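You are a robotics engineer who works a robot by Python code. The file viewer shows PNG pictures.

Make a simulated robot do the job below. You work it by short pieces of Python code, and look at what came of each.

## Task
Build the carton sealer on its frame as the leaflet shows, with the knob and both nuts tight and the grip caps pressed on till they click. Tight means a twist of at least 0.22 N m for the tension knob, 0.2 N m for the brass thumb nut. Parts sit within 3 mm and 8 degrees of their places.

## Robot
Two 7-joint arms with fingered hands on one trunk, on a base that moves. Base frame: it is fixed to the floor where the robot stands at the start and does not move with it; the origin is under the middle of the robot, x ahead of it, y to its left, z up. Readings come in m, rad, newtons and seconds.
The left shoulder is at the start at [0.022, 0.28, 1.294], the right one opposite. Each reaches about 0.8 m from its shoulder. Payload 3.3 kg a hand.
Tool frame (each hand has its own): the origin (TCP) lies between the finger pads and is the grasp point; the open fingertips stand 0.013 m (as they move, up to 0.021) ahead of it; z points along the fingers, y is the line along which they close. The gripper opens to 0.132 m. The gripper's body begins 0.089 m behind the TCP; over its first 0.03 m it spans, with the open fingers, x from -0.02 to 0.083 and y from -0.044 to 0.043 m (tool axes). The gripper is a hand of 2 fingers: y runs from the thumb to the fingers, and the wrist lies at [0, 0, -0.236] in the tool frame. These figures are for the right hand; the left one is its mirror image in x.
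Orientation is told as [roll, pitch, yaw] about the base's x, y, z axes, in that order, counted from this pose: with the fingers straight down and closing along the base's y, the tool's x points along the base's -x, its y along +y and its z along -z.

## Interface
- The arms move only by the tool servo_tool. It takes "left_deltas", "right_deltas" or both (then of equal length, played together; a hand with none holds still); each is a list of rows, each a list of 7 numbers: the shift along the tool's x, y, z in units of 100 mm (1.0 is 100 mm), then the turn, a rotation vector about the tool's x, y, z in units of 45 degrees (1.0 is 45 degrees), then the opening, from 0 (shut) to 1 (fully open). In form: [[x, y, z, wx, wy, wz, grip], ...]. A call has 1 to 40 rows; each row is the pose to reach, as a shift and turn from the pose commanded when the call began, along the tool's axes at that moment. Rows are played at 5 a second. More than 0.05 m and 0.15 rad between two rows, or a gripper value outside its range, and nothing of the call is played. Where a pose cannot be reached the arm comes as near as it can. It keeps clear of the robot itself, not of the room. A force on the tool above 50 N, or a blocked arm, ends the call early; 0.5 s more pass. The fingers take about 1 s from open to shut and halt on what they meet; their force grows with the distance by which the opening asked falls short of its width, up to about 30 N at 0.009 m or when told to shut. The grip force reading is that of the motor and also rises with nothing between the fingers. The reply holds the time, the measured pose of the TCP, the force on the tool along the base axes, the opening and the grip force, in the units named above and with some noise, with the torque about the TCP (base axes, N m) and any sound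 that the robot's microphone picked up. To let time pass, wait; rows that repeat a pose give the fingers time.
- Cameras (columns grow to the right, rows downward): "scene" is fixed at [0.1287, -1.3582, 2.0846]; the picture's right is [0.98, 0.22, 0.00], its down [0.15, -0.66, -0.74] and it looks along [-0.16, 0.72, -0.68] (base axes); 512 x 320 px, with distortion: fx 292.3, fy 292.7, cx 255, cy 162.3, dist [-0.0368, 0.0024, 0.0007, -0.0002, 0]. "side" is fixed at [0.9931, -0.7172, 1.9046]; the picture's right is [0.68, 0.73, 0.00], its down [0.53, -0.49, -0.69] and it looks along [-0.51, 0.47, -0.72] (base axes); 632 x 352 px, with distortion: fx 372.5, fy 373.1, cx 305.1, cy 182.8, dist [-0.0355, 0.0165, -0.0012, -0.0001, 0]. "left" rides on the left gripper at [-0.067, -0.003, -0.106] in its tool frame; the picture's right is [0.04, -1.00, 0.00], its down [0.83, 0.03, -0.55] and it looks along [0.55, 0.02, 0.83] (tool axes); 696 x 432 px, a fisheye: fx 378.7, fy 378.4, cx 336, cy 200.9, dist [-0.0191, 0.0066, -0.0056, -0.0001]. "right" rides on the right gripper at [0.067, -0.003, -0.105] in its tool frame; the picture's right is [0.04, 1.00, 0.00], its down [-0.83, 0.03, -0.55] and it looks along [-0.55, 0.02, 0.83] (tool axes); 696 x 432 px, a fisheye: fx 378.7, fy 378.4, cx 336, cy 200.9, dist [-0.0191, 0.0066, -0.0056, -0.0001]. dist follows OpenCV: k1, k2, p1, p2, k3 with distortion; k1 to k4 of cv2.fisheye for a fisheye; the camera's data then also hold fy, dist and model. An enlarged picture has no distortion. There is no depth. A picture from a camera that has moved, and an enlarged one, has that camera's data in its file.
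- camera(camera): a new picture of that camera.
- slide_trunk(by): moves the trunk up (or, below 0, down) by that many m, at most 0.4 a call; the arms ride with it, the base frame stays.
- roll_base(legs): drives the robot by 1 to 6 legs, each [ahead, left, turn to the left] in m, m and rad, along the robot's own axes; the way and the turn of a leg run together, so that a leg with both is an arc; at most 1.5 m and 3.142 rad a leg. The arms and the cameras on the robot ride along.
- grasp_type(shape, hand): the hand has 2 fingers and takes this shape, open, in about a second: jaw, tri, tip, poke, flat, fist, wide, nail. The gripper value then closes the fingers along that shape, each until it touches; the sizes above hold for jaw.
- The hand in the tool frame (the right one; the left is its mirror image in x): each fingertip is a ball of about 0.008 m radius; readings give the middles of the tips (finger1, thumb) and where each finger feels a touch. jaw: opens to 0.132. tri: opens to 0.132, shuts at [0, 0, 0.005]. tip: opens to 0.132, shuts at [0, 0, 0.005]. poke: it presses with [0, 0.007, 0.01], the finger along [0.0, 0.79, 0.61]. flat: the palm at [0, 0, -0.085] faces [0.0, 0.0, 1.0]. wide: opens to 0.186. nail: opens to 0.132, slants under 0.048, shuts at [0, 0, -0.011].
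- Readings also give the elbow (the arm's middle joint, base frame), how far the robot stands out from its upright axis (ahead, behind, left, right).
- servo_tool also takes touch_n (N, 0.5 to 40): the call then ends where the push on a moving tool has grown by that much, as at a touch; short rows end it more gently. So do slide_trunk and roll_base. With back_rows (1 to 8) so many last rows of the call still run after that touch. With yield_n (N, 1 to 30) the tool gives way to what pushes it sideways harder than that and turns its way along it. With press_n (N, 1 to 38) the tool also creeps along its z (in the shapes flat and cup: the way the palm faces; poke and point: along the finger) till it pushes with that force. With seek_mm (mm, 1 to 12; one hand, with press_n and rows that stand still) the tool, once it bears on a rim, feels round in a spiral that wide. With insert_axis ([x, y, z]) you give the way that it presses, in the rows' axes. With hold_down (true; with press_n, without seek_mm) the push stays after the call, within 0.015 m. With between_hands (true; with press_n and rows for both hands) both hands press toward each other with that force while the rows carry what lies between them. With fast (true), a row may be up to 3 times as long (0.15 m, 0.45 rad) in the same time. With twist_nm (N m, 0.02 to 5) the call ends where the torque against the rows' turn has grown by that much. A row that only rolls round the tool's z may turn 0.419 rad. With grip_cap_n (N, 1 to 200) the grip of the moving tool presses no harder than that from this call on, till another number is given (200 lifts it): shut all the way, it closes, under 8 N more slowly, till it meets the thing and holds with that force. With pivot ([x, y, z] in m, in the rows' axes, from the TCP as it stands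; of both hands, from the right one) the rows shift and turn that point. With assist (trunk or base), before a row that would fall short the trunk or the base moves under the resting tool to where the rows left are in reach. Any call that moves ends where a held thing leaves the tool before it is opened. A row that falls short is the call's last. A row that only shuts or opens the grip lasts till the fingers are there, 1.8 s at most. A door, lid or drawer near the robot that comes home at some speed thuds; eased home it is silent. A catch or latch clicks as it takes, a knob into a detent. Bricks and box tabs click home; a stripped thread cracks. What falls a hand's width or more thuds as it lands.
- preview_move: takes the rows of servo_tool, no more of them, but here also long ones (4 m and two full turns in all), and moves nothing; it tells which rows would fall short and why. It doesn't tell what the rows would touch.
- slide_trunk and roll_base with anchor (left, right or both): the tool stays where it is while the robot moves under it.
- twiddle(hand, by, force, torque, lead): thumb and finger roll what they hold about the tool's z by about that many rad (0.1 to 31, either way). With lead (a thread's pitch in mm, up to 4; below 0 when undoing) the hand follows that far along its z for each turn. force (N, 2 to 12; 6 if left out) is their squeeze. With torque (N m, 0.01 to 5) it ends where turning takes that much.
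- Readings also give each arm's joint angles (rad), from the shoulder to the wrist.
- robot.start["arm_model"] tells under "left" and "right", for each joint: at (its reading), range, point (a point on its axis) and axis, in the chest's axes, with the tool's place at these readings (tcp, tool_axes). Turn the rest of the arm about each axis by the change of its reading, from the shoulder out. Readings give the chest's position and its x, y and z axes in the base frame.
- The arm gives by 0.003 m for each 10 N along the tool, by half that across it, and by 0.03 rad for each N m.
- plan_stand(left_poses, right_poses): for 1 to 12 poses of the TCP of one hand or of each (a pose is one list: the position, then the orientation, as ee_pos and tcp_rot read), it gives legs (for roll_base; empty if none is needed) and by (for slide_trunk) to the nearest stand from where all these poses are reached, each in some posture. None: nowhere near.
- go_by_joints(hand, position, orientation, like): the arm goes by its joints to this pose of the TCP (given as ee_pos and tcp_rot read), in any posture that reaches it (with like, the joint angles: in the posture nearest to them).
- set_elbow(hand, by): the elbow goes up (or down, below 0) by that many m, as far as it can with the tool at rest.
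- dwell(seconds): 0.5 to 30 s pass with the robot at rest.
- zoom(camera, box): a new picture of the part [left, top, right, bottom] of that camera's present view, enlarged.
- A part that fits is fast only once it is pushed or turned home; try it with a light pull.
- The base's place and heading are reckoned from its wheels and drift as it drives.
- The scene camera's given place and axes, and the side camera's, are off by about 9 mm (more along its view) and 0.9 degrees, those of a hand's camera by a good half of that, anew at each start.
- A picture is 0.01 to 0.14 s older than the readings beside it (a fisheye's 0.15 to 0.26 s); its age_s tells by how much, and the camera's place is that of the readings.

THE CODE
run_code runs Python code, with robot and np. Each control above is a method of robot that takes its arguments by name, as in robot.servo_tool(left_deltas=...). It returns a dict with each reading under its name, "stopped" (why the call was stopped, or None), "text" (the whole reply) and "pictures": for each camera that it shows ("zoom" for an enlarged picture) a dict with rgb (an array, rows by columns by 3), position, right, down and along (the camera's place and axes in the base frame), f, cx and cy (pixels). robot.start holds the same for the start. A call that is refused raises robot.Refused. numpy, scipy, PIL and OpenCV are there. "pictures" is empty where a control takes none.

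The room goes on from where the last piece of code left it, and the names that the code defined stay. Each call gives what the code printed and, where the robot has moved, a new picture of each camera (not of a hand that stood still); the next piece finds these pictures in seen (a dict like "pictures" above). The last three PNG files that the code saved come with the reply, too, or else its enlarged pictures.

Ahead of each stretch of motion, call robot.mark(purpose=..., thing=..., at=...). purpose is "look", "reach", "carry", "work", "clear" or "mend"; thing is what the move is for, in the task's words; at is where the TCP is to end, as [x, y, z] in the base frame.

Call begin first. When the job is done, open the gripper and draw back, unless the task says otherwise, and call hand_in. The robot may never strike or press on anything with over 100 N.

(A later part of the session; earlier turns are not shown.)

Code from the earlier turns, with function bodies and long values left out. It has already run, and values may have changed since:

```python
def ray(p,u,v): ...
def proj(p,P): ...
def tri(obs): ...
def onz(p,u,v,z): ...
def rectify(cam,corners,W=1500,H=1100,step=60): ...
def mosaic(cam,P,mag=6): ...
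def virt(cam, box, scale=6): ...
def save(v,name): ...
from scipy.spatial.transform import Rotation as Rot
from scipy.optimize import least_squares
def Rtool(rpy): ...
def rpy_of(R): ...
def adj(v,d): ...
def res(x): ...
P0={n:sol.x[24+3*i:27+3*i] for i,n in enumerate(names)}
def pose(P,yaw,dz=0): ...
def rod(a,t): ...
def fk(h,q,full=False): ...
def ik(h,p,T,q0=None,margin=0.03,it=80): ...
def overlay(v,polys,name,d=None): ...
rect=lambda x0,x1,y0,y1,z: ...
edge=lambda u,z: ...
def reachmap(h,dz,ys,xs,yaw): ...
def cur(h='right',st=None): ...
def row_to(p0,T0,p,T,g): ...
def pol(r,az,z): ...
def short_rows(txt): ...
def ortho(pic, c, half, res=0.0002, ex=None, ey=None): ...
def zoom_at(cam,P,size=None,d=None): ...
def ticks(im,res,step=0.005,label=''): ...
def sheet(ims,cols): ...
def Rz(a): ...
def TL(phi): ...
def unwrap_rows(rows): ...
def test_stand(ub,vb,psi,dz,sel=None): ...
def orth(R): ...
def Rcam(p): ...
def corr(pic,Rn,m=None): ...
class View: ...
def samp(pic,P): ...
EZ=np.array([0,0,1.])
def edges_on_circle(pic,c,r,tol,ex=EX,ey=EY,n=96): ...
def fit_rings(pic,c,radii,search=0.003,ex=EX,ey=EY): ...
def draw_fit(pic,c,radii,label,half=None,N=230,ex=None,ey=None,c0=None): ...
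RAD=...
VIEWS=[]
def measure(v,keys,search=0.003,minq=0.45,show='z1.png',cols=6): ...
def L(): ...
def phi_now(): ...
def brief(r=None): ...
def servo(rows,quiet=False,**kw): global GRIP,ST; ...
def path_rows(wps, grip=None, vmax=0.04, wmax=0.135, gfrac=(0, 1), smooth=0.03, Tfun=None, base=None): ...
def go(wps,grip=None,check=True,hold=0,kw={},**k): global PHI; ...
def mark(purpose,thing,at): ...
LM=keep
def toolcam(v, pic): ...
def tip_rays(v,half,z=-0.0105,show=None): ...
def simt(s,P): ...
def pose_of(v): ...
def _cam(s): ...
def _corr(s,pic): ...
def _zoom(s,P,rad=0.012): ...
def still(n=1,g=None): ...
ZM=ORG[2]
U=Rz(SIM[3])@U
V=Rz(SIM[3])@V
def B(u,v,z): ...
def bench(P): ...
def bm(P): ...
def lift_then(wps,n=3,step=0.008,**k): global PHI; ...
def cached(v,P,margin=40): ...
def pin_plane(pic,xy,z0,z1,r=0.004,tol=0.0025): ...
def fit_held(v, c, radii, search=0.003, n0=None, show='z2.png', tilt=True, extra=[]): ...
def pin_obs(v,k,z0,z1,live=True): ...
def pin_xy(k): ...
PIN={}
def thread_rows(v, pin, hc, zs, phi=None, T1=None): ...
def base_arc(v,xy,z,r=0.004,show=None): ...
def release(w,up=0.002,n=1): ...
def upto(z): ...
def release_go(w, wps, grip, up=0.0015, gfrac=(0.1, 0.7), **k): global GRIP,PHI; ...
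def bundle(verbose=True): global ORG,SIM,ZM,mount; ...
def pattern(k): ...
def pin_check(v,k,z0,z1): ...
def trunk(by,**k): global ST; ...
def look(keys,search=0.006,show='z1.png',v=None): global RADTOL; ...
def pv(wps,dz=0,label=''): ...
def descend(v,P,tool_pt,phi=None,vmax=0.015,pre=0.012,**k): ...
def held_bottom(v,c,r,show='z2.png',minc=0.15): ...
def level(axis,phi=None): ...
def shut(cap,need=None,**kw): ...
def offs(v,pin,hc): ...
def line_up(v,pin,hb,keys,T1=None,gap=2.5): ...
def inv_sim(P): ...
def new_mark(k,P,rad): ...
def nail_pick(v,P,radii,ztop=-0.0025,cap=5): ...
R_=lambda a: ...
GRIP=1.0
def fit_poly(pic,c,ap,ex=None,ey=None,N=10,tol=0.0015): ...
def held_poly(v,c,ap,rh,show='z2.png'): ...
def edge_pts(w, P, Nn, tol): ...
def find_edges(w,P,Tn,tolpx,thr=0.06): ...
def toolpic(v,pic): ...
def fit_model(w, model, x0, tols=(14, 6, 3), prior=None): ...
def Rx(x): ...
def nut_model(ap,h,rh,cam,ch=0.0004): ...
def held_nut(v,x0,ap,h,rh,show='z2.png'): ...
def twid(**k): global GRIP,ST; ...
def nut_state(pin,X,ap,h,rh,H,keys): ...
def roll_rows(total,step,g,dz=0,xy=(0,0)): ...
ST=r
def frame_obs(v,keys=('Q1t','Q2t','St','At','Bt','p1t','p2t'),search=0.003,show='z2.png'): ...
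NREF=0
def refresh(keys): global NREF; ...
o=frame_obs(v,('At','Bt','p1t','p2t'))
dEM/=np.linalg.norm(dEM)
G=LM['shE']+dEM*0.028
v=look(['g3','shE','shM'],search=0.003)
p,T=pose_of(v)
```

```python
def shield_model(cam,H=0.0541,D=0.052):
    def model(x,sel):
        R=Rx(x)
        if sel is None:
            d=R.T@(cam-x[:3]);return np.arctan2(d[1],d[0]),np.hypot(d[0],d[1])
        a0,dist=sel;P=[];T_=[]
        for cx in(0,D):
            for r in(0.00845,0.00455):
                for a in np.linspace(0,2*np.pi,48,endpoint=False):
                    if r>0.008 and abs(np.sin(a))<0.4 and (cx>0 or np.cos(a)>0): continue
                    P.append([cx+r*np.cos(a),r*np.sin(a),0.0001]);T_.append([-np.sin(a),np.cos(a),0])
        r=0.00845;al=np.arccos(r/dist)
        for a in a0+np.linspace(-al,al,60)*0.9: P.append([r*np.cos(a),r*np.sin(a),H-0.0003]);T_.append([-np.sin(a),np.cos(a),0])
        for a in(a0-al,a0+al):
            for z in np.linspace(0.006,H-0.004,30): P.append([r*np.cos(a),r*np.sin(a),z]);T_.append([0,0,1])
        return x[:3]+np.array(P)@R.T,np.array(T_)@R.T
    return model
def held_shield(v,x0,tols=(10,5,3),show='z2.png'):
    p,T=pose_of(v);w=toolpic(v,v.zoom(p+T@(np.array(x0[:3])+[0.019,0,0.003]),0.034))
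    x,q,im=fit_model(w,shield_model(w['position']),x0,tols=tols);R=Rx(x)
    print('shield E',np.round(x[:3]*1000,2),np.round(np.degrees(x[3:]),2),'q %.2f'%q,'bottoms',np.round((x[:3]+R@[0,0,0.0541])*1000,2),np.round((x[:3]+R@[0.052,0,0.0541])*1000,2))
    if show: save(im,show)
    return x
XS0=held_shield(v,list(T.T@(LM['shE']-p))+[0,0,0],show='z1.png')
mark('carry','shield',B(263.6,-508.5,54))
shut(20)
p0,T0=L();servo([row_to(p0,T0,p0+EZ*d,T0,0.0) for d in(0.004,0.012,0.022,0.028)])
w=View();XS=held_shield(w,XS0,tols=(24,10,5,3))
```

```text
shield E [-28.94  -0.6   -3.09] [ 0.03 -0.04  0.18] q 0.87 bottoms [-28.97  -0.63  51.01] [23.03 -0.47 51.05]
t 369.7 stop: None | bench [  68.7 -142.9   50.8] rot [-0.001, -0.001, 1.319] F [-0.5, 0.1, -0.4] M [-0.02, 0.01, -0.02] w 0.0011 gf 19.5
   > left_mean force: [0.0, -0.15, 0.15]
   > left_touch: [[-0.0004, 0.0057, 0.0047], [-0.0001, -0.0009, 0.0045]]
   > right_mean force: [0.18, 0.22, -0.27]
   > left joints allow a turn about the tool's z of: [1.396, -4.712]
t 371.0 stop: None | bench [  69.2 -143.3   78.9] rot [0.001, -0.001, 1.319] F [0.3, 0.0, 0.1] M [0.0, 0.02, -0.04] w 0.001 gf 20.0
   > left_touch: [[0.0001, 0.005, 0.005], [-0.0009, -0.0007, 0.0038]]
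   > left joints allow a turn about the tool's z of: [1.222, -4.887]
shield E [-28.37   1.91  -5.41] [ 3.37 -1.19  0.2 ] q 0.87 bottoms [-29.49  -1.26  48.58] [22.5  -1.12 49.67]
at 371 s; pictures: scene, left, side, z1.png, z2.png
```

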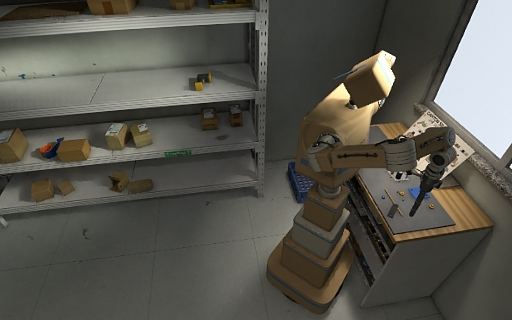

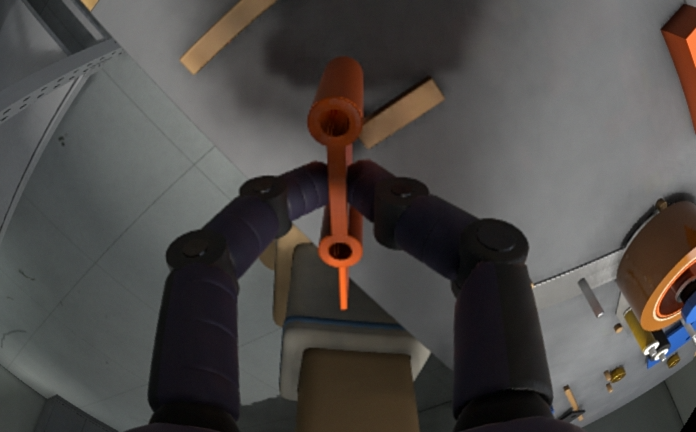

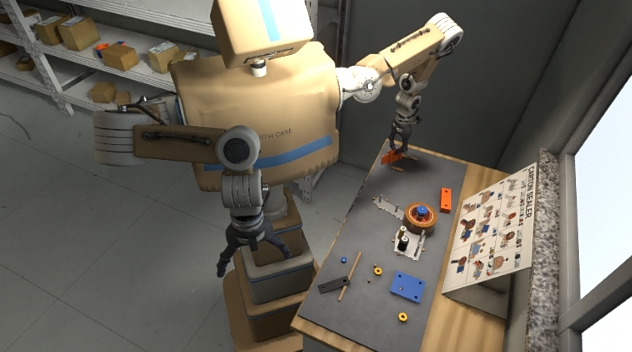

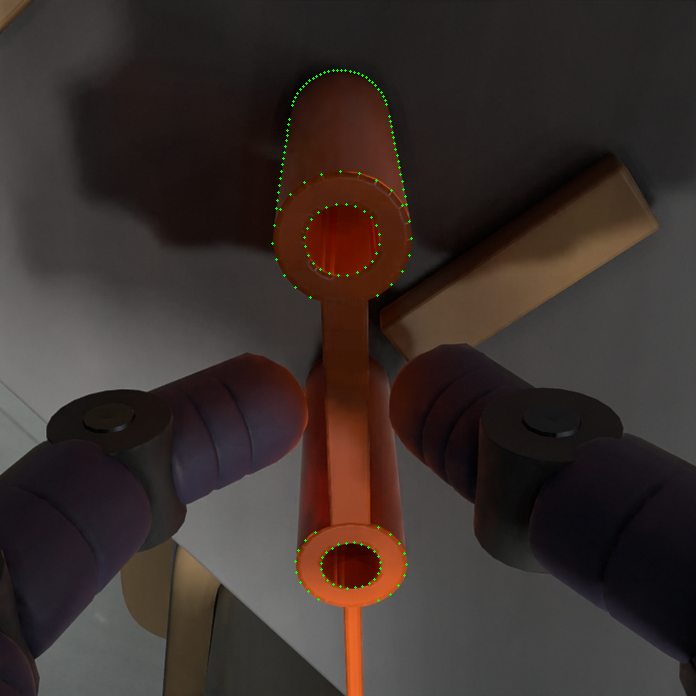

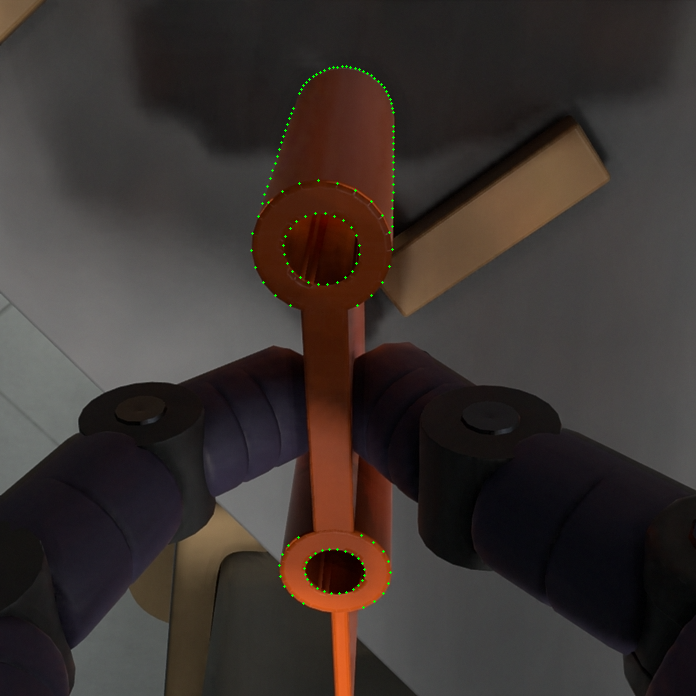

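```python
def phiQ():
    d=PIN['Q2']-PIN['Q1'];return np.degrees(np.arctan2(d@V,d@U))
def sh_target(XS,z):
    R=Rx(XS);T1=TL(phiQ())@R.T;mid=XS[:3]+R@[0.026,0,0.0541];P=(PIN['Q1']+PIN['Q2'])/2;P[2]=ZM+z/1000
    return P-T1@mid,T1
tg,T1=sh_target(XS,75.7+10);print(phiQ(),bm(tg))
go([(B(85,-175,135),-122),(B(170,-330,156),-105),(B(255,-490,152),phiQ()),(tg,phiQ())],Tfun=lambda f:TL(f)@Rx(XS).T,vmax=0.03,hold=1)
KQ=['g0','g1','g2','g3','g4','g5','g6','g7','Q1t','Q2t','St','cQ1','cA','cB','cQ2','gh1','gh2','nut2']
v=look(KQ,search=0.004)
XS=held_shield(v,XS)
def sh_off(v,XS):
    p,T=pose_of(v);R=Rx(XS)
    for k,dx in(('Q1',0),('Q2',0.052)): print(k,np.round(offs(v,PIN[k],XS[:3]+R@[dx,0,0.0541]),2))
    ax=T@R[:,2];print('tilt deg',np.round(np.degrees([ax@U,ax@V]),2))
sh_off(v,XS)
```

```text
-89.6511899692511 [ 265.4 -508.3  134.9]
t 375.1 stop: None | bench [ 266.6 -507.3  137.6] rot [0.057, 0.026, 1.94] F [-1.1, -0.6, -0.5] M [-0.03, 0.01, -0.01] w 0.001 gf 20.5
   > left_touch: [[0.0003, 0.005, 0.0045], [0.0006, -0.0004, 0.0035]]
   > left joints allow a turn about the tool's z of: [3.142, -2.967]
rms 0.49 mount [-2.3  0.  -7.6 -1.6 -5.8 -6.2] view d [ 0.6 -0.1 -0.3  0.6 -0.   0.1] last obs {'g6': 0.2, 'cA': 0.3, 'cQ2': 0.1, 'nut2': 0.5}
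shield E [-28.31   1.76  -5.35] [ 3.27 -1.67  0.09] q 0.92 bottoms [-29.88  -1.32  48.64] [22.1  -1.28 50.16]
Q1 [ 0.76  0.12 11.36]
Q2 [ 0.9  -0.04 11.09]
tilt deg [0.08 0.33]
at 375 s; pictures: scene, left, side, z1.png, z2.png
```

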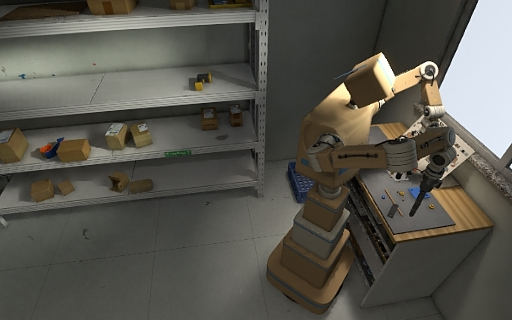

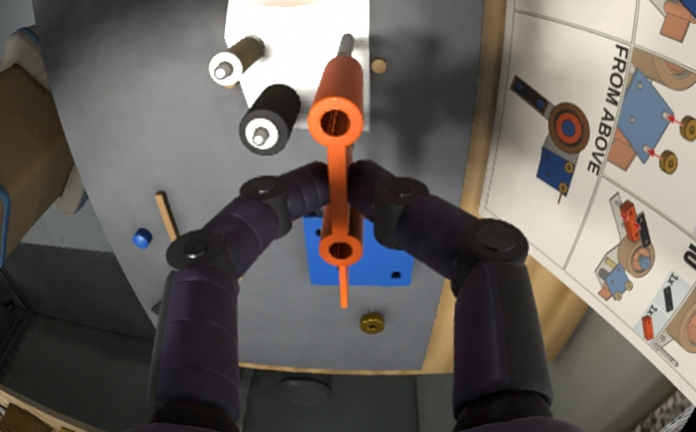

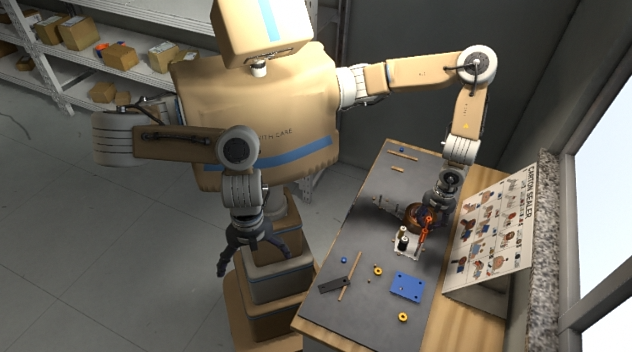

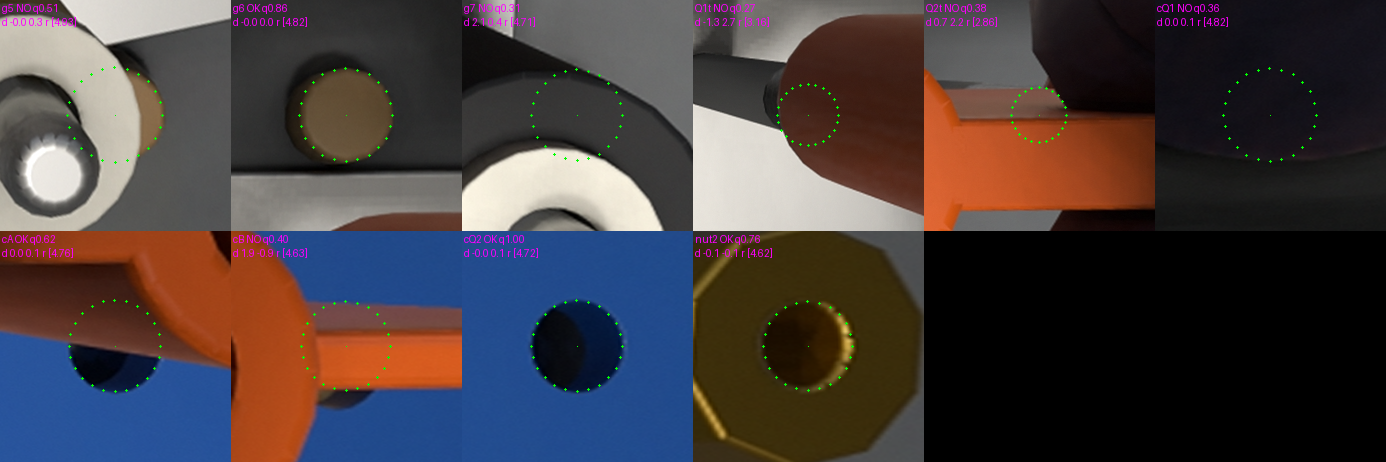

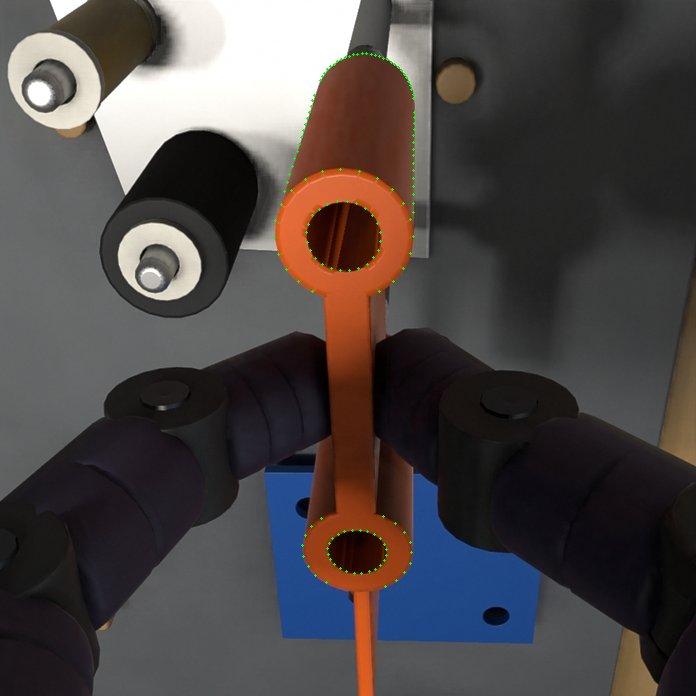

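```python
pin_check(v,'Q1',10,45)
def sh_rows(v,XS,zs):
    p,T=pose_of(v);return [row_to(p,T,*sh_target(XS,z),GRIP) for z in zs]
servo(sh_rows(v,XS,[83,79.5,78.2,78.2]))
v=look(KQ,search=0.003,show=None);XS=held_shield(v,XS);sh_off(v,XS);pin_check(v,'Q1',10,45)
o=frame_obs(v,('At','Bt'),show=None)
```

```text
Q1 offset -0.25 dir -11 halfwidth 3.96
t 375.9 stop: None | bench [ 265.2 -507.4  127.6] rot [0.057, 0.026, 1.94] F [-0.8, -0.2, -1.3] M [-0.01, 0.01, 0.0] w 0.001 gf 19.5
   > left_touch: [[-0.0002, 0.0051, 0.005], [-0.0002, -0.0009, 0.0039]]
   > left joints allow a turn about the tool's z of: [3.142, -2.967]
rms 0.49 mount [-2.3  0.  -7.6 -1.6 -5.8 -6.2] view d [-0.8 -0.6  0.5 -0.7  0.3 -1.4] last obs {'g6': 0.1, 'cQ2': 0.3, 'nut2': 0.2}
shield E [-28.24   1.77  -5.25] [ 3.24 -1.69  0.07] q 0.92 bottoms [-29.84  -1.29  48.74] [22.14 -1.27 50.28]
Q1 [-0.25  1.29  3.75]
Q2 [-0.12  1.13  3.51]
tilt deg [-0.05  0.29]
Q1 offset -0.17 dir -10 halfwidth 3.97
At shift [-1.2 -0.1] r [2.29] q 0.83
Bt shift [-1.  -0.4] r [2.08] q 0.70
at 376 s; pictures: scene, left, side, z2.png
```

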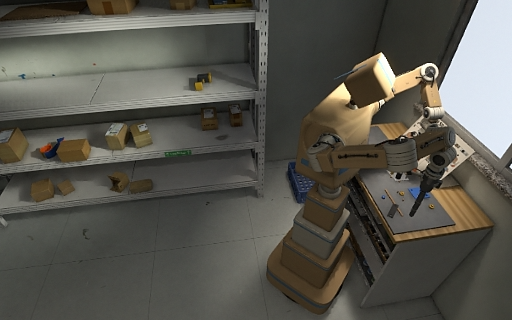

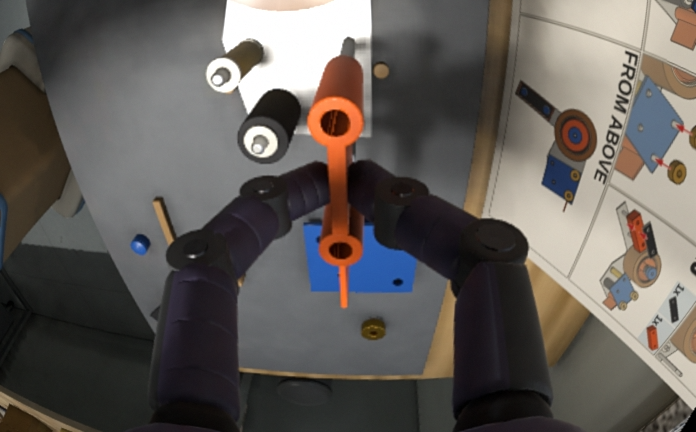

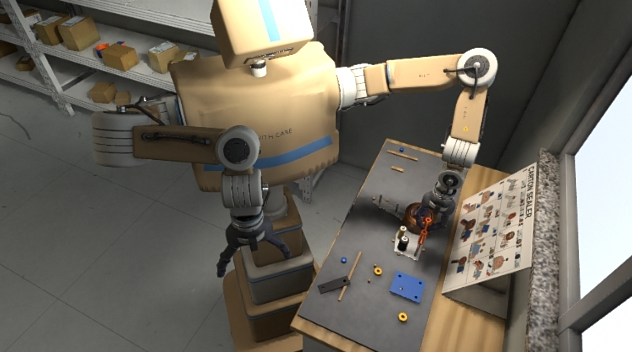

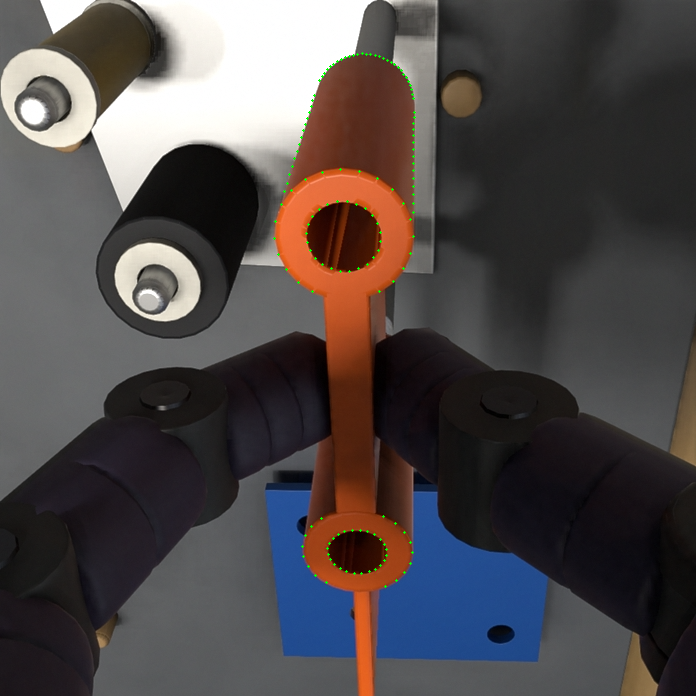

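```python
servo(sh_rows(v,XS,[78.5,77.5,76,74.5,73,70,66]+list(np.arange(61,7,-5))+[7,5,3.5,2.5]),touch_n=4)
v=look(KQ,search=0.003,show=None);XS=held_shield(v,XS,tols=(20,10,5,3));sh_off(v,XS)
```

```text
t 380.0 stop: None | bench [ 265.5 -509.6   64.8] rot [0.059, 0.036, 1.941] F [-2.1, 0.2, -0.2] M [-0.02, 0.06, 0.0] w 0.001 gf 19.7
   > left_touch: [[-0.0001, 0.0052, 0.0041], [0.0006, -0.0012, 0.0036]]
   > left hand out of reach, approached as far as the arm can: row 18 (row 18: joint 1 at its end (1 is at the shoulder); short by 0.004 m and 0.0 rad)
   > left joints allow a turn about the tool's z of: [3.142, -2.793]
rms 0.49 mount [-2.3 -0.  -7.5 -1.6 -5.8 -6.3] view d [-0.3 -1.  -0.9  0.7  0.8 -0.4] last obs {'Q1t': 0.2, 'Q2t': 0.0, 'cQ1': 0.2, 'cA': 0.1, 'cB': 0.1, 'cQ2': 0.3, 'nut2': 0.3}
shield E [-28.41   1.85  -5.02] [ 2.86 -1.67  0.1 ] q 0.77 bottoms [-29.98  -0.85  48.99] [22.  -0.8 50.5]
Q1 [  0.05  -0.42 -61.51]
Q2 [  0.02  -0.54 -61.67]
tilt deg [-0.54 -0.17]
at 380 s; pictures: scene, left, side, z2.png
```

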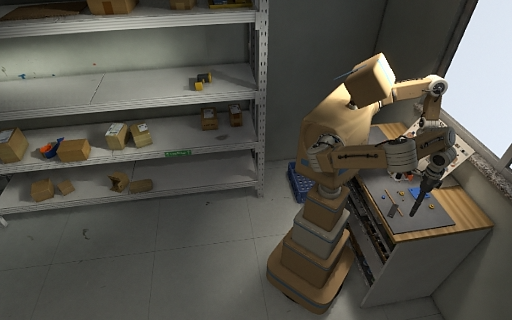

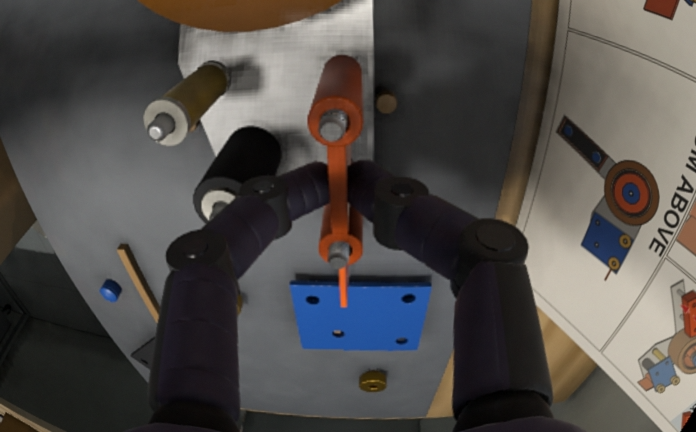

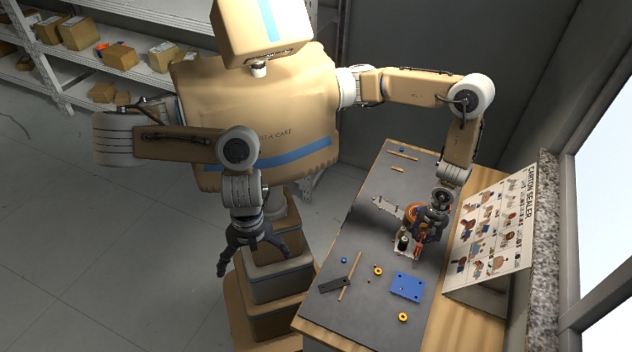

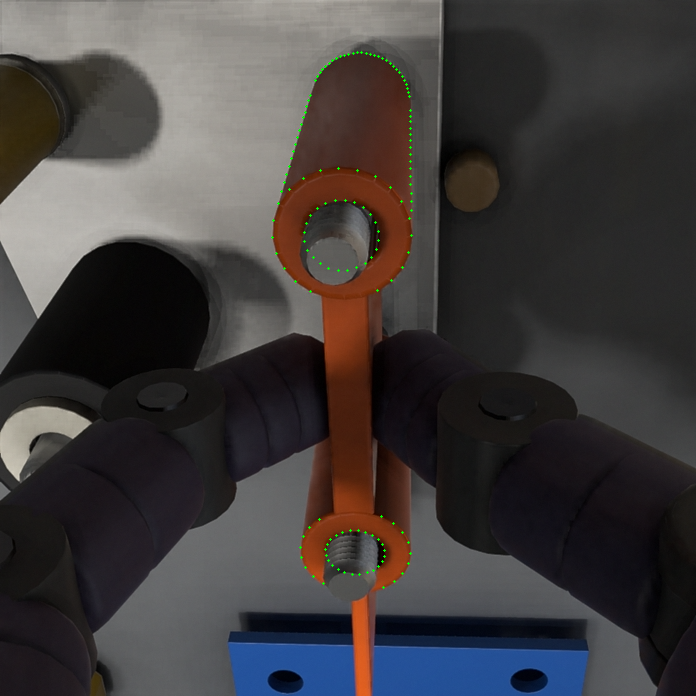

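```python
trunk(-0.0115,touch_n=4)
v=look(KQ,search=0.003,show=None);XS=held_shield(v,XS,tols=(20,10,5,3));sh_off(v,XS)
print(ST['left_joint angles'],ST['chest position'] if 'chest position' in ST else [k for k in ST])
```

```text
t 381.7 stop: the force on the tool changed by as much as was asked; the commanded pose is now the measured one | bench [ 265.3 -508.2   52.2] rot [0.059, 0.036, 1.941] F [-2.5, -0.7, -0.2] M [0.01, -0.01, 0.04] w 0.001 gf 20.4
   > left_touch: [[0.0001, 0.0045, 0.0057], [0.0001, -0.0013, 0.004]]
rms 0.49 mount [-2.3 -0.  -7.5 -1.6 -5.8 -6.3] view d [-0.5  0.6  0.1  0.1  0.2  0.3] last obs {'Q1t': 0.2, 'Q2t': 0.2, 'cQ1': 0.3, 'cA': 0.0, 'cB': 0.1, 'cQ2': 0.2, 'nut2': 0.2}
shield E [-28.31   2.02  -5.27] [ 3.39 -1.94  0.18] q 0.81 bottoms [-30.14  -1.18  48.71] [21.83 -1.07 50.48]
Q1 [  0.56  -0.35 -72.26]
Q2 [  0.52  -0.44 -72.37]
tilt deg [ 0.01 -0.03]
[-1.159, 2.428, 0.044, 1.876, -0.26, 0.065, 0.141] [0.3059, -0.2264, 1.3495]
at 382 s; pictures: scene, right, left, side, z2.png
```

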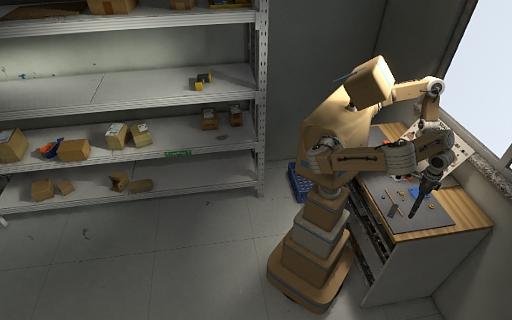

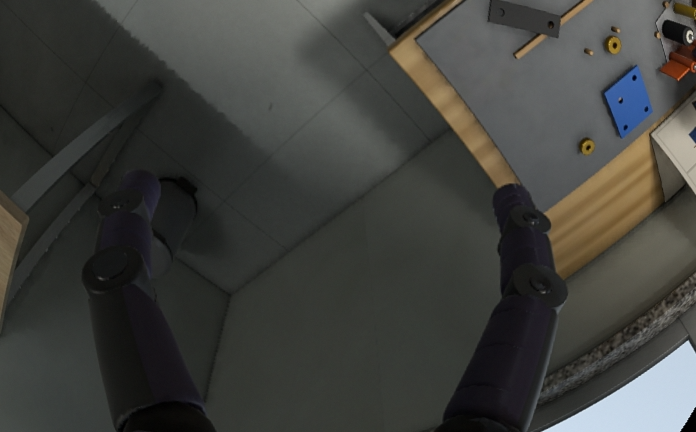

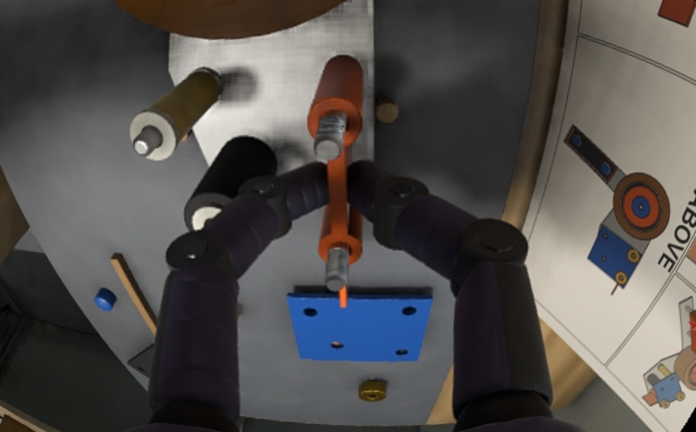

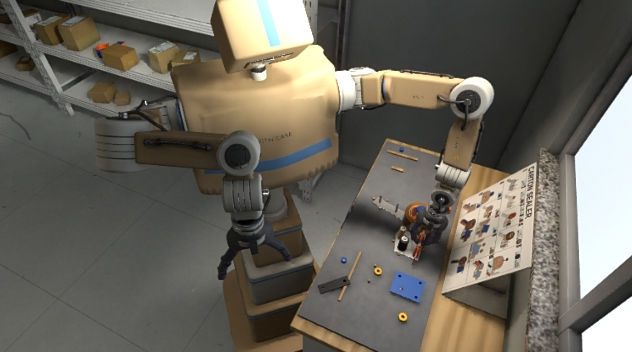

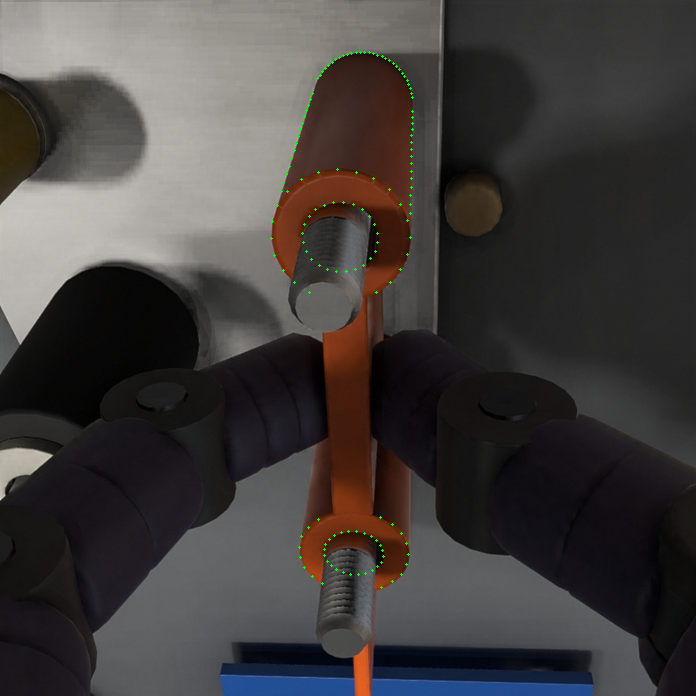

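```python
mark('clear','shield',upto(105))
p0,T0=L();g=0.010/0.132
rows=[[0,0,0,0,0,0,g]]+[row_to(p0,T0,p0+EZ*d,T0,g) for d in(0.006,0.02,0.038,0.05)]
print(robot.preview_move(left_deltas=rows)['text'].split('\n')[0])
servo(rows)
v=look(KQ,search=0.003)
C=np.mean([LM[k] for k in('cA','cB','cQ1','cQ2')],0)
for k in('cA','cB','cQ1','cQ2'): print(k,np.round(bm(LM[k]),2))
z=v.zoom(B(272,-655,12),0.065);save(z,'z2.png')
print(ST['left_joint angles'],ST['chest position'])
for dz in(0,-0.03,-0.05,-0.07):
    pv([(B(272,-600,105),-90),(B(272,-655,40),-90),(B(272,-655,14),-90),(B(272,-655,105),-90),(B(232,-506,105),-90),(B(232,-506,62),-90)],dz,'cover')
```

```text
every row is in reach
t 383.8 stop: None | bench [ 264.7 -508.   101.7] rot [0.058, 0.034, 1.942] F [0.3, -0.8, 0.0] M [0.0, 0.01, -0.02] w 0.0104 gf 0.1
   > left joints allow a turn about the tool's z of: [3.142, -2.967]
rms 0.49 mount [-2.3 -0.  -7.5 -1.6 -5.8 -6.2] view d [ 0.1  0.2  0.6 -1.7 -1.2 -0.6] last obs {'g6': 0.2, 'Q1t': 0.2, 'Q2t': 0.5, 'cQ1': 0.4, 'cA': 0.4, 'cB': 0.4, 'cQ2': 0.3, 'nut2': 0.6}
cA [ 240.1 -632.    12. ]
cB [ 256.3 -671.9   11.9]
cQ1 [ 304.  -628.6   12. ]
cQ2 [ 304.4 -680.6   12. ]
[-0.942, 2.337, 0.07, 1.984, -0.457, 0.108, 0.11] [0.3057, -0.2262, 1.3473]
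cover 0 [1, 2, 3, 4, 5, 6] : row 2, 3, 4 (row 2: joint 1, 2 at its end ; short by 0.076 m and 0.0 rad; another posture of the arm reaches the last pose; 
cover -0.03 [1, 2, 3, 4, 5, 6] : row 2, 3, 4 (row 2: joint 1, 2 at its end ; short by 0.053 m and 0.0 rad; another posture of the arm reaches the last pose; 
cover -0.05 [1, 2, 3, 4, 5, 6] : row 2, 3, 4 (row 2: joint 1, 2 at its end ; short by 0.04 m and 0.0 rad; another posture of the arm reaches the last pose; 
cover -0.07 [1, 2, 3, 4, 5, 6] : row 2, 3, 4 (row 2: joint 1, 2 at its end ; short by 0.027 m and 0.0 rad; another posture of the arm reaches the last pose;
at 384 s; pictures: scene, left, side, z1.png, z2.png
```

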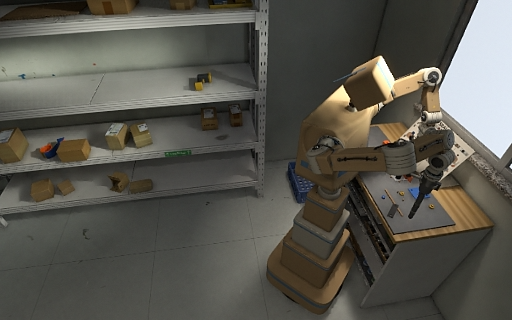

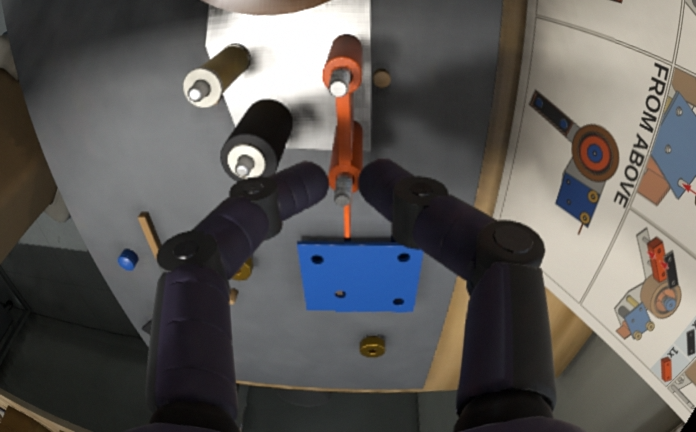

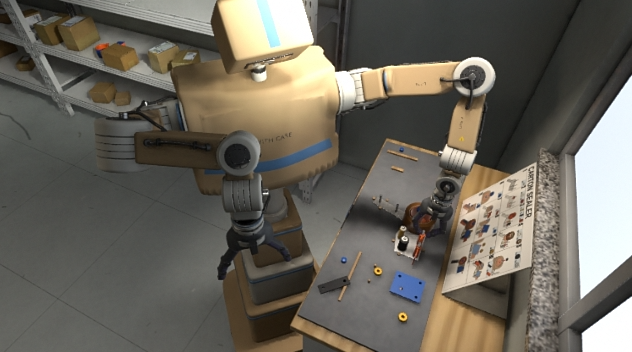

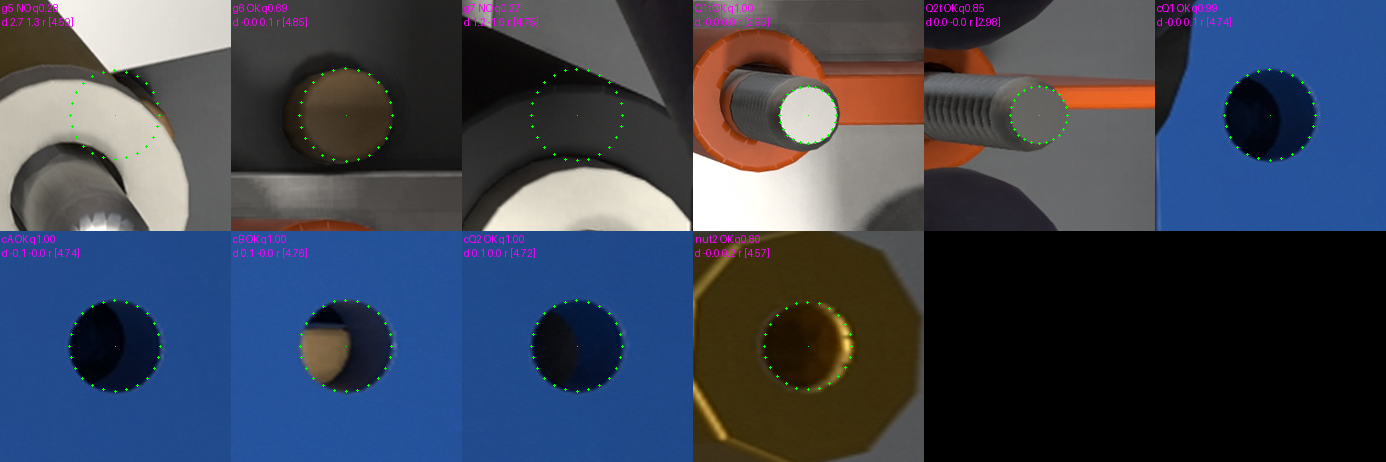

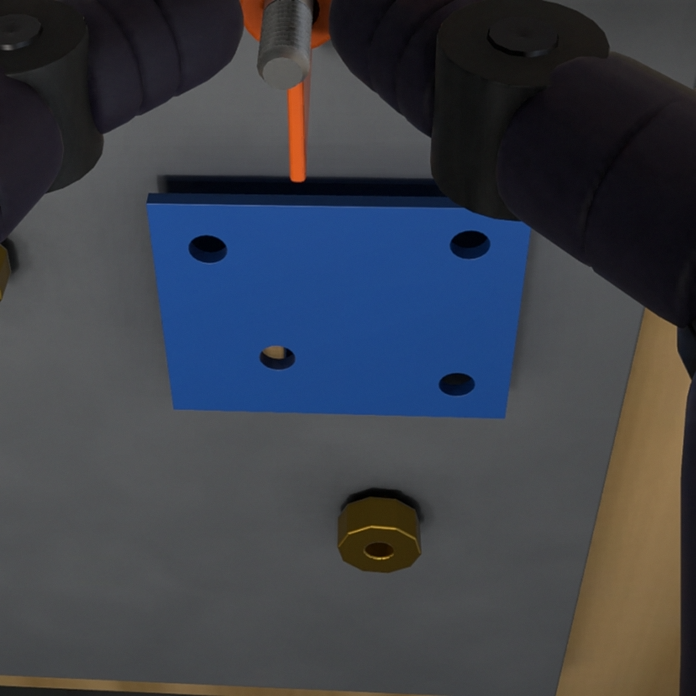

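```python
am=robot.start['arm_model']['left'];print(am)
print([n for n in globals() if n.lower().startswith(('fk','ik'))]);print(ST['left_elbow'],ST['chest axes'])
```

```text
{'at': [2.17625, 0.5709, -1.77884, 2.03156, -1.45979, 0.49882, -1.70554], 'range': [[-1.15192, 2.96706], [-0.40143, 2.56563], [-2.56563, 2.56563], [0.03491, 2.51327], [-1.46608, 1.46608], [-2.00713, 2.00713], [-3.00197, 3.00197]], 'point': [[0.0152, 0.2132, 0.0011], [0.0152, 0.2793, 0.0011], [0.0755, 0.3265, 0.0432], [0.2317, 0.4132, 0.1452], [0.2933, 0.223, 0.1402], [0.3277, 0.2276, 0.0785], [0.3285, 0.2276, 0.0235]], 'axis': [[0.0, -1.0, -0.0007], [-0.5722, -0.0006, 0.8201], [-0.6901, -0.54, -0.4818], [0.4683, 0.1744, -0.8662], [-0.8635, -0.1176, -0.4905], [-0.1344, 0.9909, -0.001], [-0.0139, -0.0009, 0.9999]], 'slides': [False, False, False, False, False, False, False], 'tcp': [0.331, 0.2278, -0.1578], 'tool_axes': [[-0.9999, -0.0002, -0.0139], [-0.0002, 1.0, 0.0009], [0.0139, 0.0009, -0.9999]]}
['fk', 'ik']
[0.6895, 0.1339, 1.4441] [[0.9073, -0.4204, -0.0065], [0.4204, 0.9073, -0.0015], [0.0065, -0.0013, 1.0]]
at 384 s; pictures: none, as the robot has not moved
```

```python
RNG=np.array(am['range']);AT=np.array(am['at']);PT=np.array(am['point']);AX=np.array(am['axis']);AX/=np.linalg.norm(AX,axis=1,keepdims=True)
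def FK(q,dz=0):
    Rc=np.array(ST['chest axes']).T;pc=np.array(ST['chest position'])+[0,0,dz]
    R=np.eye(3);t=np.zeros(3);pts=[]
    for i in range(7):
        pts.append(R@PT[i]+t);Ri=Rot.from_rotvec(AX[i]*(q[i]-AT[i])).as_matrix();t=t+R@(PT[i]-Ri@PT[i]);R=R@Ri
    return pc+Rc@(R@np.array(am['tcp'])+t),Rc@R@np.array(am['tool_axes']).T,pc+np.array(pts)@Rc.T
q=np.array(ST['left_joint angles']);p,T,pts=FK(q);print(p,L()[0],np.round(T-L()[1],3),pts[3],ST['left_elbow'])
def IKe(P,T,q1,q0,dz=0):
    def f(y):
        p,R,_=FK(np.concatenate([[q1],y]),dz);return np.concatenate([(p-P)*5,Rot.from_matrix(R@T.T).as_rotvec()])
    s=least_squares(f,q0[1:]);qq=np.concatenate([[q1],s.x]);return qq,s.cost
for dz in(0,-0.05):
  for name,P in(('now',L()[0]),('cover',B(272,-655,14)),('place',B(232,-506,62))):
    qq=q.copy();print(name,dz)
    for q1 in np.arange(-1.0,2.1,0.4):
        qq,c=IKe(P,TL(-90),q1,qq,dz);print('  ',np.round(qq,2),'%.0e'%c,'margin %.2f'%np.min(np.minimum(qq-RNG[:,0],RNG[:,1]-qq)),np.round(bm(FK(qq,dz)[2][3])))
```

```text
[0.7472 0.0374 0.9659] [0.7494 0.0358 0.9635] [[-0.001 -0.001  0.005]
 [-0.     0.001 -0.001]
 [ 0.003 -0.005 -0.   ]] [0.6891 0.1337 1.4441] [0.6895, 0.1339, 1.4441]
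now 0
   [-1.    2.28  0.24  2.   -0.64  0.01  0.12] 4e-20 margin 0.15 [ 247. -387.  567.]
   [-0.6   1.93 -0.    2.15 -0.71 -0.08 -0.13] 3e-02 margin 0.37 [ 218. -279.  554.]
   [-0.2   1.36  0.    2.12 -1.27 -0.28 -0.33] 4e-02 margin 0.19 [ 181. -223.  421.]
   [ 0.2   0.96 -0.02  1.97 -1.88 -0.47 -0.26] 1e-02 margin -0.41 [ 180. -288.  328.]
   [ 0.6   1.03 -0.52  1.86 -1.84 -0.38 -0.15] 1e-27 margin -0.37 [ 218. -322.  365.]
   [ 1.    1.19 -1.16  1.91 -1.52 -0.23 -0.11] 1e-22 margin -0.05 [ 235. -312.  424.]
   [ 1.4   1.21 -1.7   1.94 -1.32 -0.16 -0.07] 7e-31 margin 0.14 [ 242. -317.  460.]
   [ 1.8   1.15 -2.25  1.96 -1.1  -0.09 -0.02] 6e-29 margin 0.32 [ 248. -331.  500.]
cover 0
   [-1.    2.86 -0.    1.96 -0.08  0.05  0.54] 2e-01 margin -0.30 [ 200. -535.  613.]
   [-0.6   0.96  0.02  2.14 -0.52 -0.59 -1.02] 4e-01 margin 0.38 [  88. -194.  334.]
   [-0.2   0.06  0.05  1.99 -0.01 -1.42 -2.36] 1e-01 margin 0.46 [ -42. -377.  196.]
   [ 0.2   0.04  0.08  1.63  0.07 -1.73 -2.5 ] 7e-03 margin 0.27 [  36. -463.  206.]
   [ 0.6  -0.01  0.63  1.04 -1.64 -1.91 -1.24] 2e-22 margin -0.18 [ 106. -532.  258.]
   [ 1.   -0.07  2.11  0.41 -2.36 -3.34 -1.37] 8e-04 margin -1.33 [ 136. -579.  315.]
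   [ 1.4   0.11  3.14  1.14 -3.12 -3.3  -2.45] 4e-02 margin -1.66 [ 185. -590.  408.]
   [ 1.8   0.16  3.14  1.76 -3.16 -3.06 -2.51] 3e-01 margin -1.70 [ 201. -584.  523.]
place 0
   [-1.    2.37 -0.    2.11 -0.33 -0.11  0.15] 8e-03 margin 0.15 [ 246. -406.  575.]
   [-0.6   1.62  0.01  2.18 -0.8  -0.28 -0.3 ] 5e-02 margin 0.33 [ 196. -230.  481.]
   [-0.2   1.11  0.01  2.11 -1.41 -0.49 -0.38] 3e-02 margin 0.06 [ 154. -230.  354.]
   [ 0.2   0.78 -0.03  1.93 -2.03 -0.65 -0.18] 2e-03 margin -0.57 [ 160. -318.  287.]
   [ 0.6   1.1  -0.8   1.95 -1.58 -0.41 -0.09] 6e-26 margin -0.12 [ 216. -309.  373.]
   [ 1.    1.19 -1.37  1.98 -1.34 -0.32 -0.04] 3e-28 margin 0.13 [ 234. -313.  418.]
   [ 1.4   1.18 -1.9   2.   -1.14 -0.26  0.  ] 3e-30 margin 0.32 [ 245. -326.  453.]
   [ 1.8   1.04 -2.49  2.03 -0.86 -0.19  0.08] 1e-25 margin 0.07 [ 254. -357.  500.]
now -0.05
   [-1.    2.02  0.66  2.06 -1.12  0.04  0.06] 8e-28 margin 0.15 [ 241. -328.  494.]
   [-0.6   2.24 -0.01  2.16 -0.62  0.08  0.08] 7e-03 margin 0.33 [ 218. -341.  568.]
   [-0.2   1.65 -0.    2.2  -1.15 -0.07 -0.16] 3e-02 margin 0.31 [ 197. -231.  453.]
   [ 0.2   1.17 -0.01  2.12 -1.78 -0.24 -0.18] 2e-02 margin -0.31 [ 193. -259.  331.]
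   [ 0.6   0.75 -0.04  1.89 -2.44 -0.42  0.03] 4e-05 margin -0.98 [ 208. -377.  274.]
   [ 1.    1.19 -0.94  1.99 -1.74 -0.15 -0.03] 2e-22 margin -0.27 [ 236. -314.  379.]
   [ 1.4   1.24 -1.47  2.01 -1.54 -0.08 -0.01] 1e-30 margin -0.07 [ 241. -310.  418.]
   [ 1.8   1.22 -1.99  2.03 -1.35 -0.02  0.02] 2e-30 margin 0.11 [ 242. -314.  452.]
cover -0.05
   [-1.    2.93 -0.    1.91 -0.08  0.13  0.59] 6e-02 margin -0.36 [ 190. -550.  565.]
   [-0.6   1.89 -0.    2.18 -0.46 -0.12 -0.16] 3e-01 margin 0.33 [ 217. -272.  495.]
   [-0.2   0.07  0.03  2.13  0.06 -1.54 -2.41] 1e-01 margin 0.38 [ -40. -375.  146.]
   [ 0.2   0.06  0.05  1.8   0.12 -1.88 -2.52] 1e-02 margin 0.13 [  40. -458.  157.]
   [ 0.6  -0.2   0.79  1.41 -1.3  -2.14 -1.73] 3e-23 margin -0.13 [  65. -567.  208.]
   [ 1.   -0.28  1.63  1.06 -2.04 -2.77 -1.49] 1e-17 margin -0.77 [  98. -621.  279.]
   [ 1.4   0.09  3.1   0.89 -3.08 -3.59 -2.4 ] 4e-03 margin -1.62 [ 184. -592.  358.]
   [ 1.8   0.15  3.14  1.7  -3.17 -3.11 -2.5 ] 1e-01 margin -1.70 [ 200. -585.  473.]
place -0.05
   [-1.    2.18  0.37  2.15 -0.81 -0.08  0.18] 9e-19 margin 0.15 [ 246. -363.  508.]
   [-0.6   1.98 -0.    2.25 -0.71 -0.1  -0.02] 2e-02 margin 0.26 [ 220. -289.  516.]
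   [-0.2   1.39  0.    2.23 -1.31 -0.27 -0.19] 3e-02 margin 0.16 [ 183. -223.  379.]
   [ 0.2   0.95 -0.01  2.13 -1.97 -0.41 -0.09] 9e-03 margin -0.51 [ 178. -289.  276.]
   [ 0.6   1.06 -0.56  2.06 -1.86 -0.32  0.04] 3e-26 margin -0.39 [ 218. -315.  321.]
   [ 1.    1.21 -1.16  2.09 -1.56 -0.23  0.06] 6e-26 margin -0.09 [ 234. -308.  377.]
   [ 1.4   1.23 -1.67  2.11 -1.37 -0.19  0.08] 2e-30 margin 0.10 [ 241. -312.  412.]
   [ 1.8   1.18 -2.2   2.13 -1.17 -0.14  0.11] 3e-29 margin 0.30 [ 246. -324.  450.]
at 384 s; pictures: none, as the robot has not moved
```

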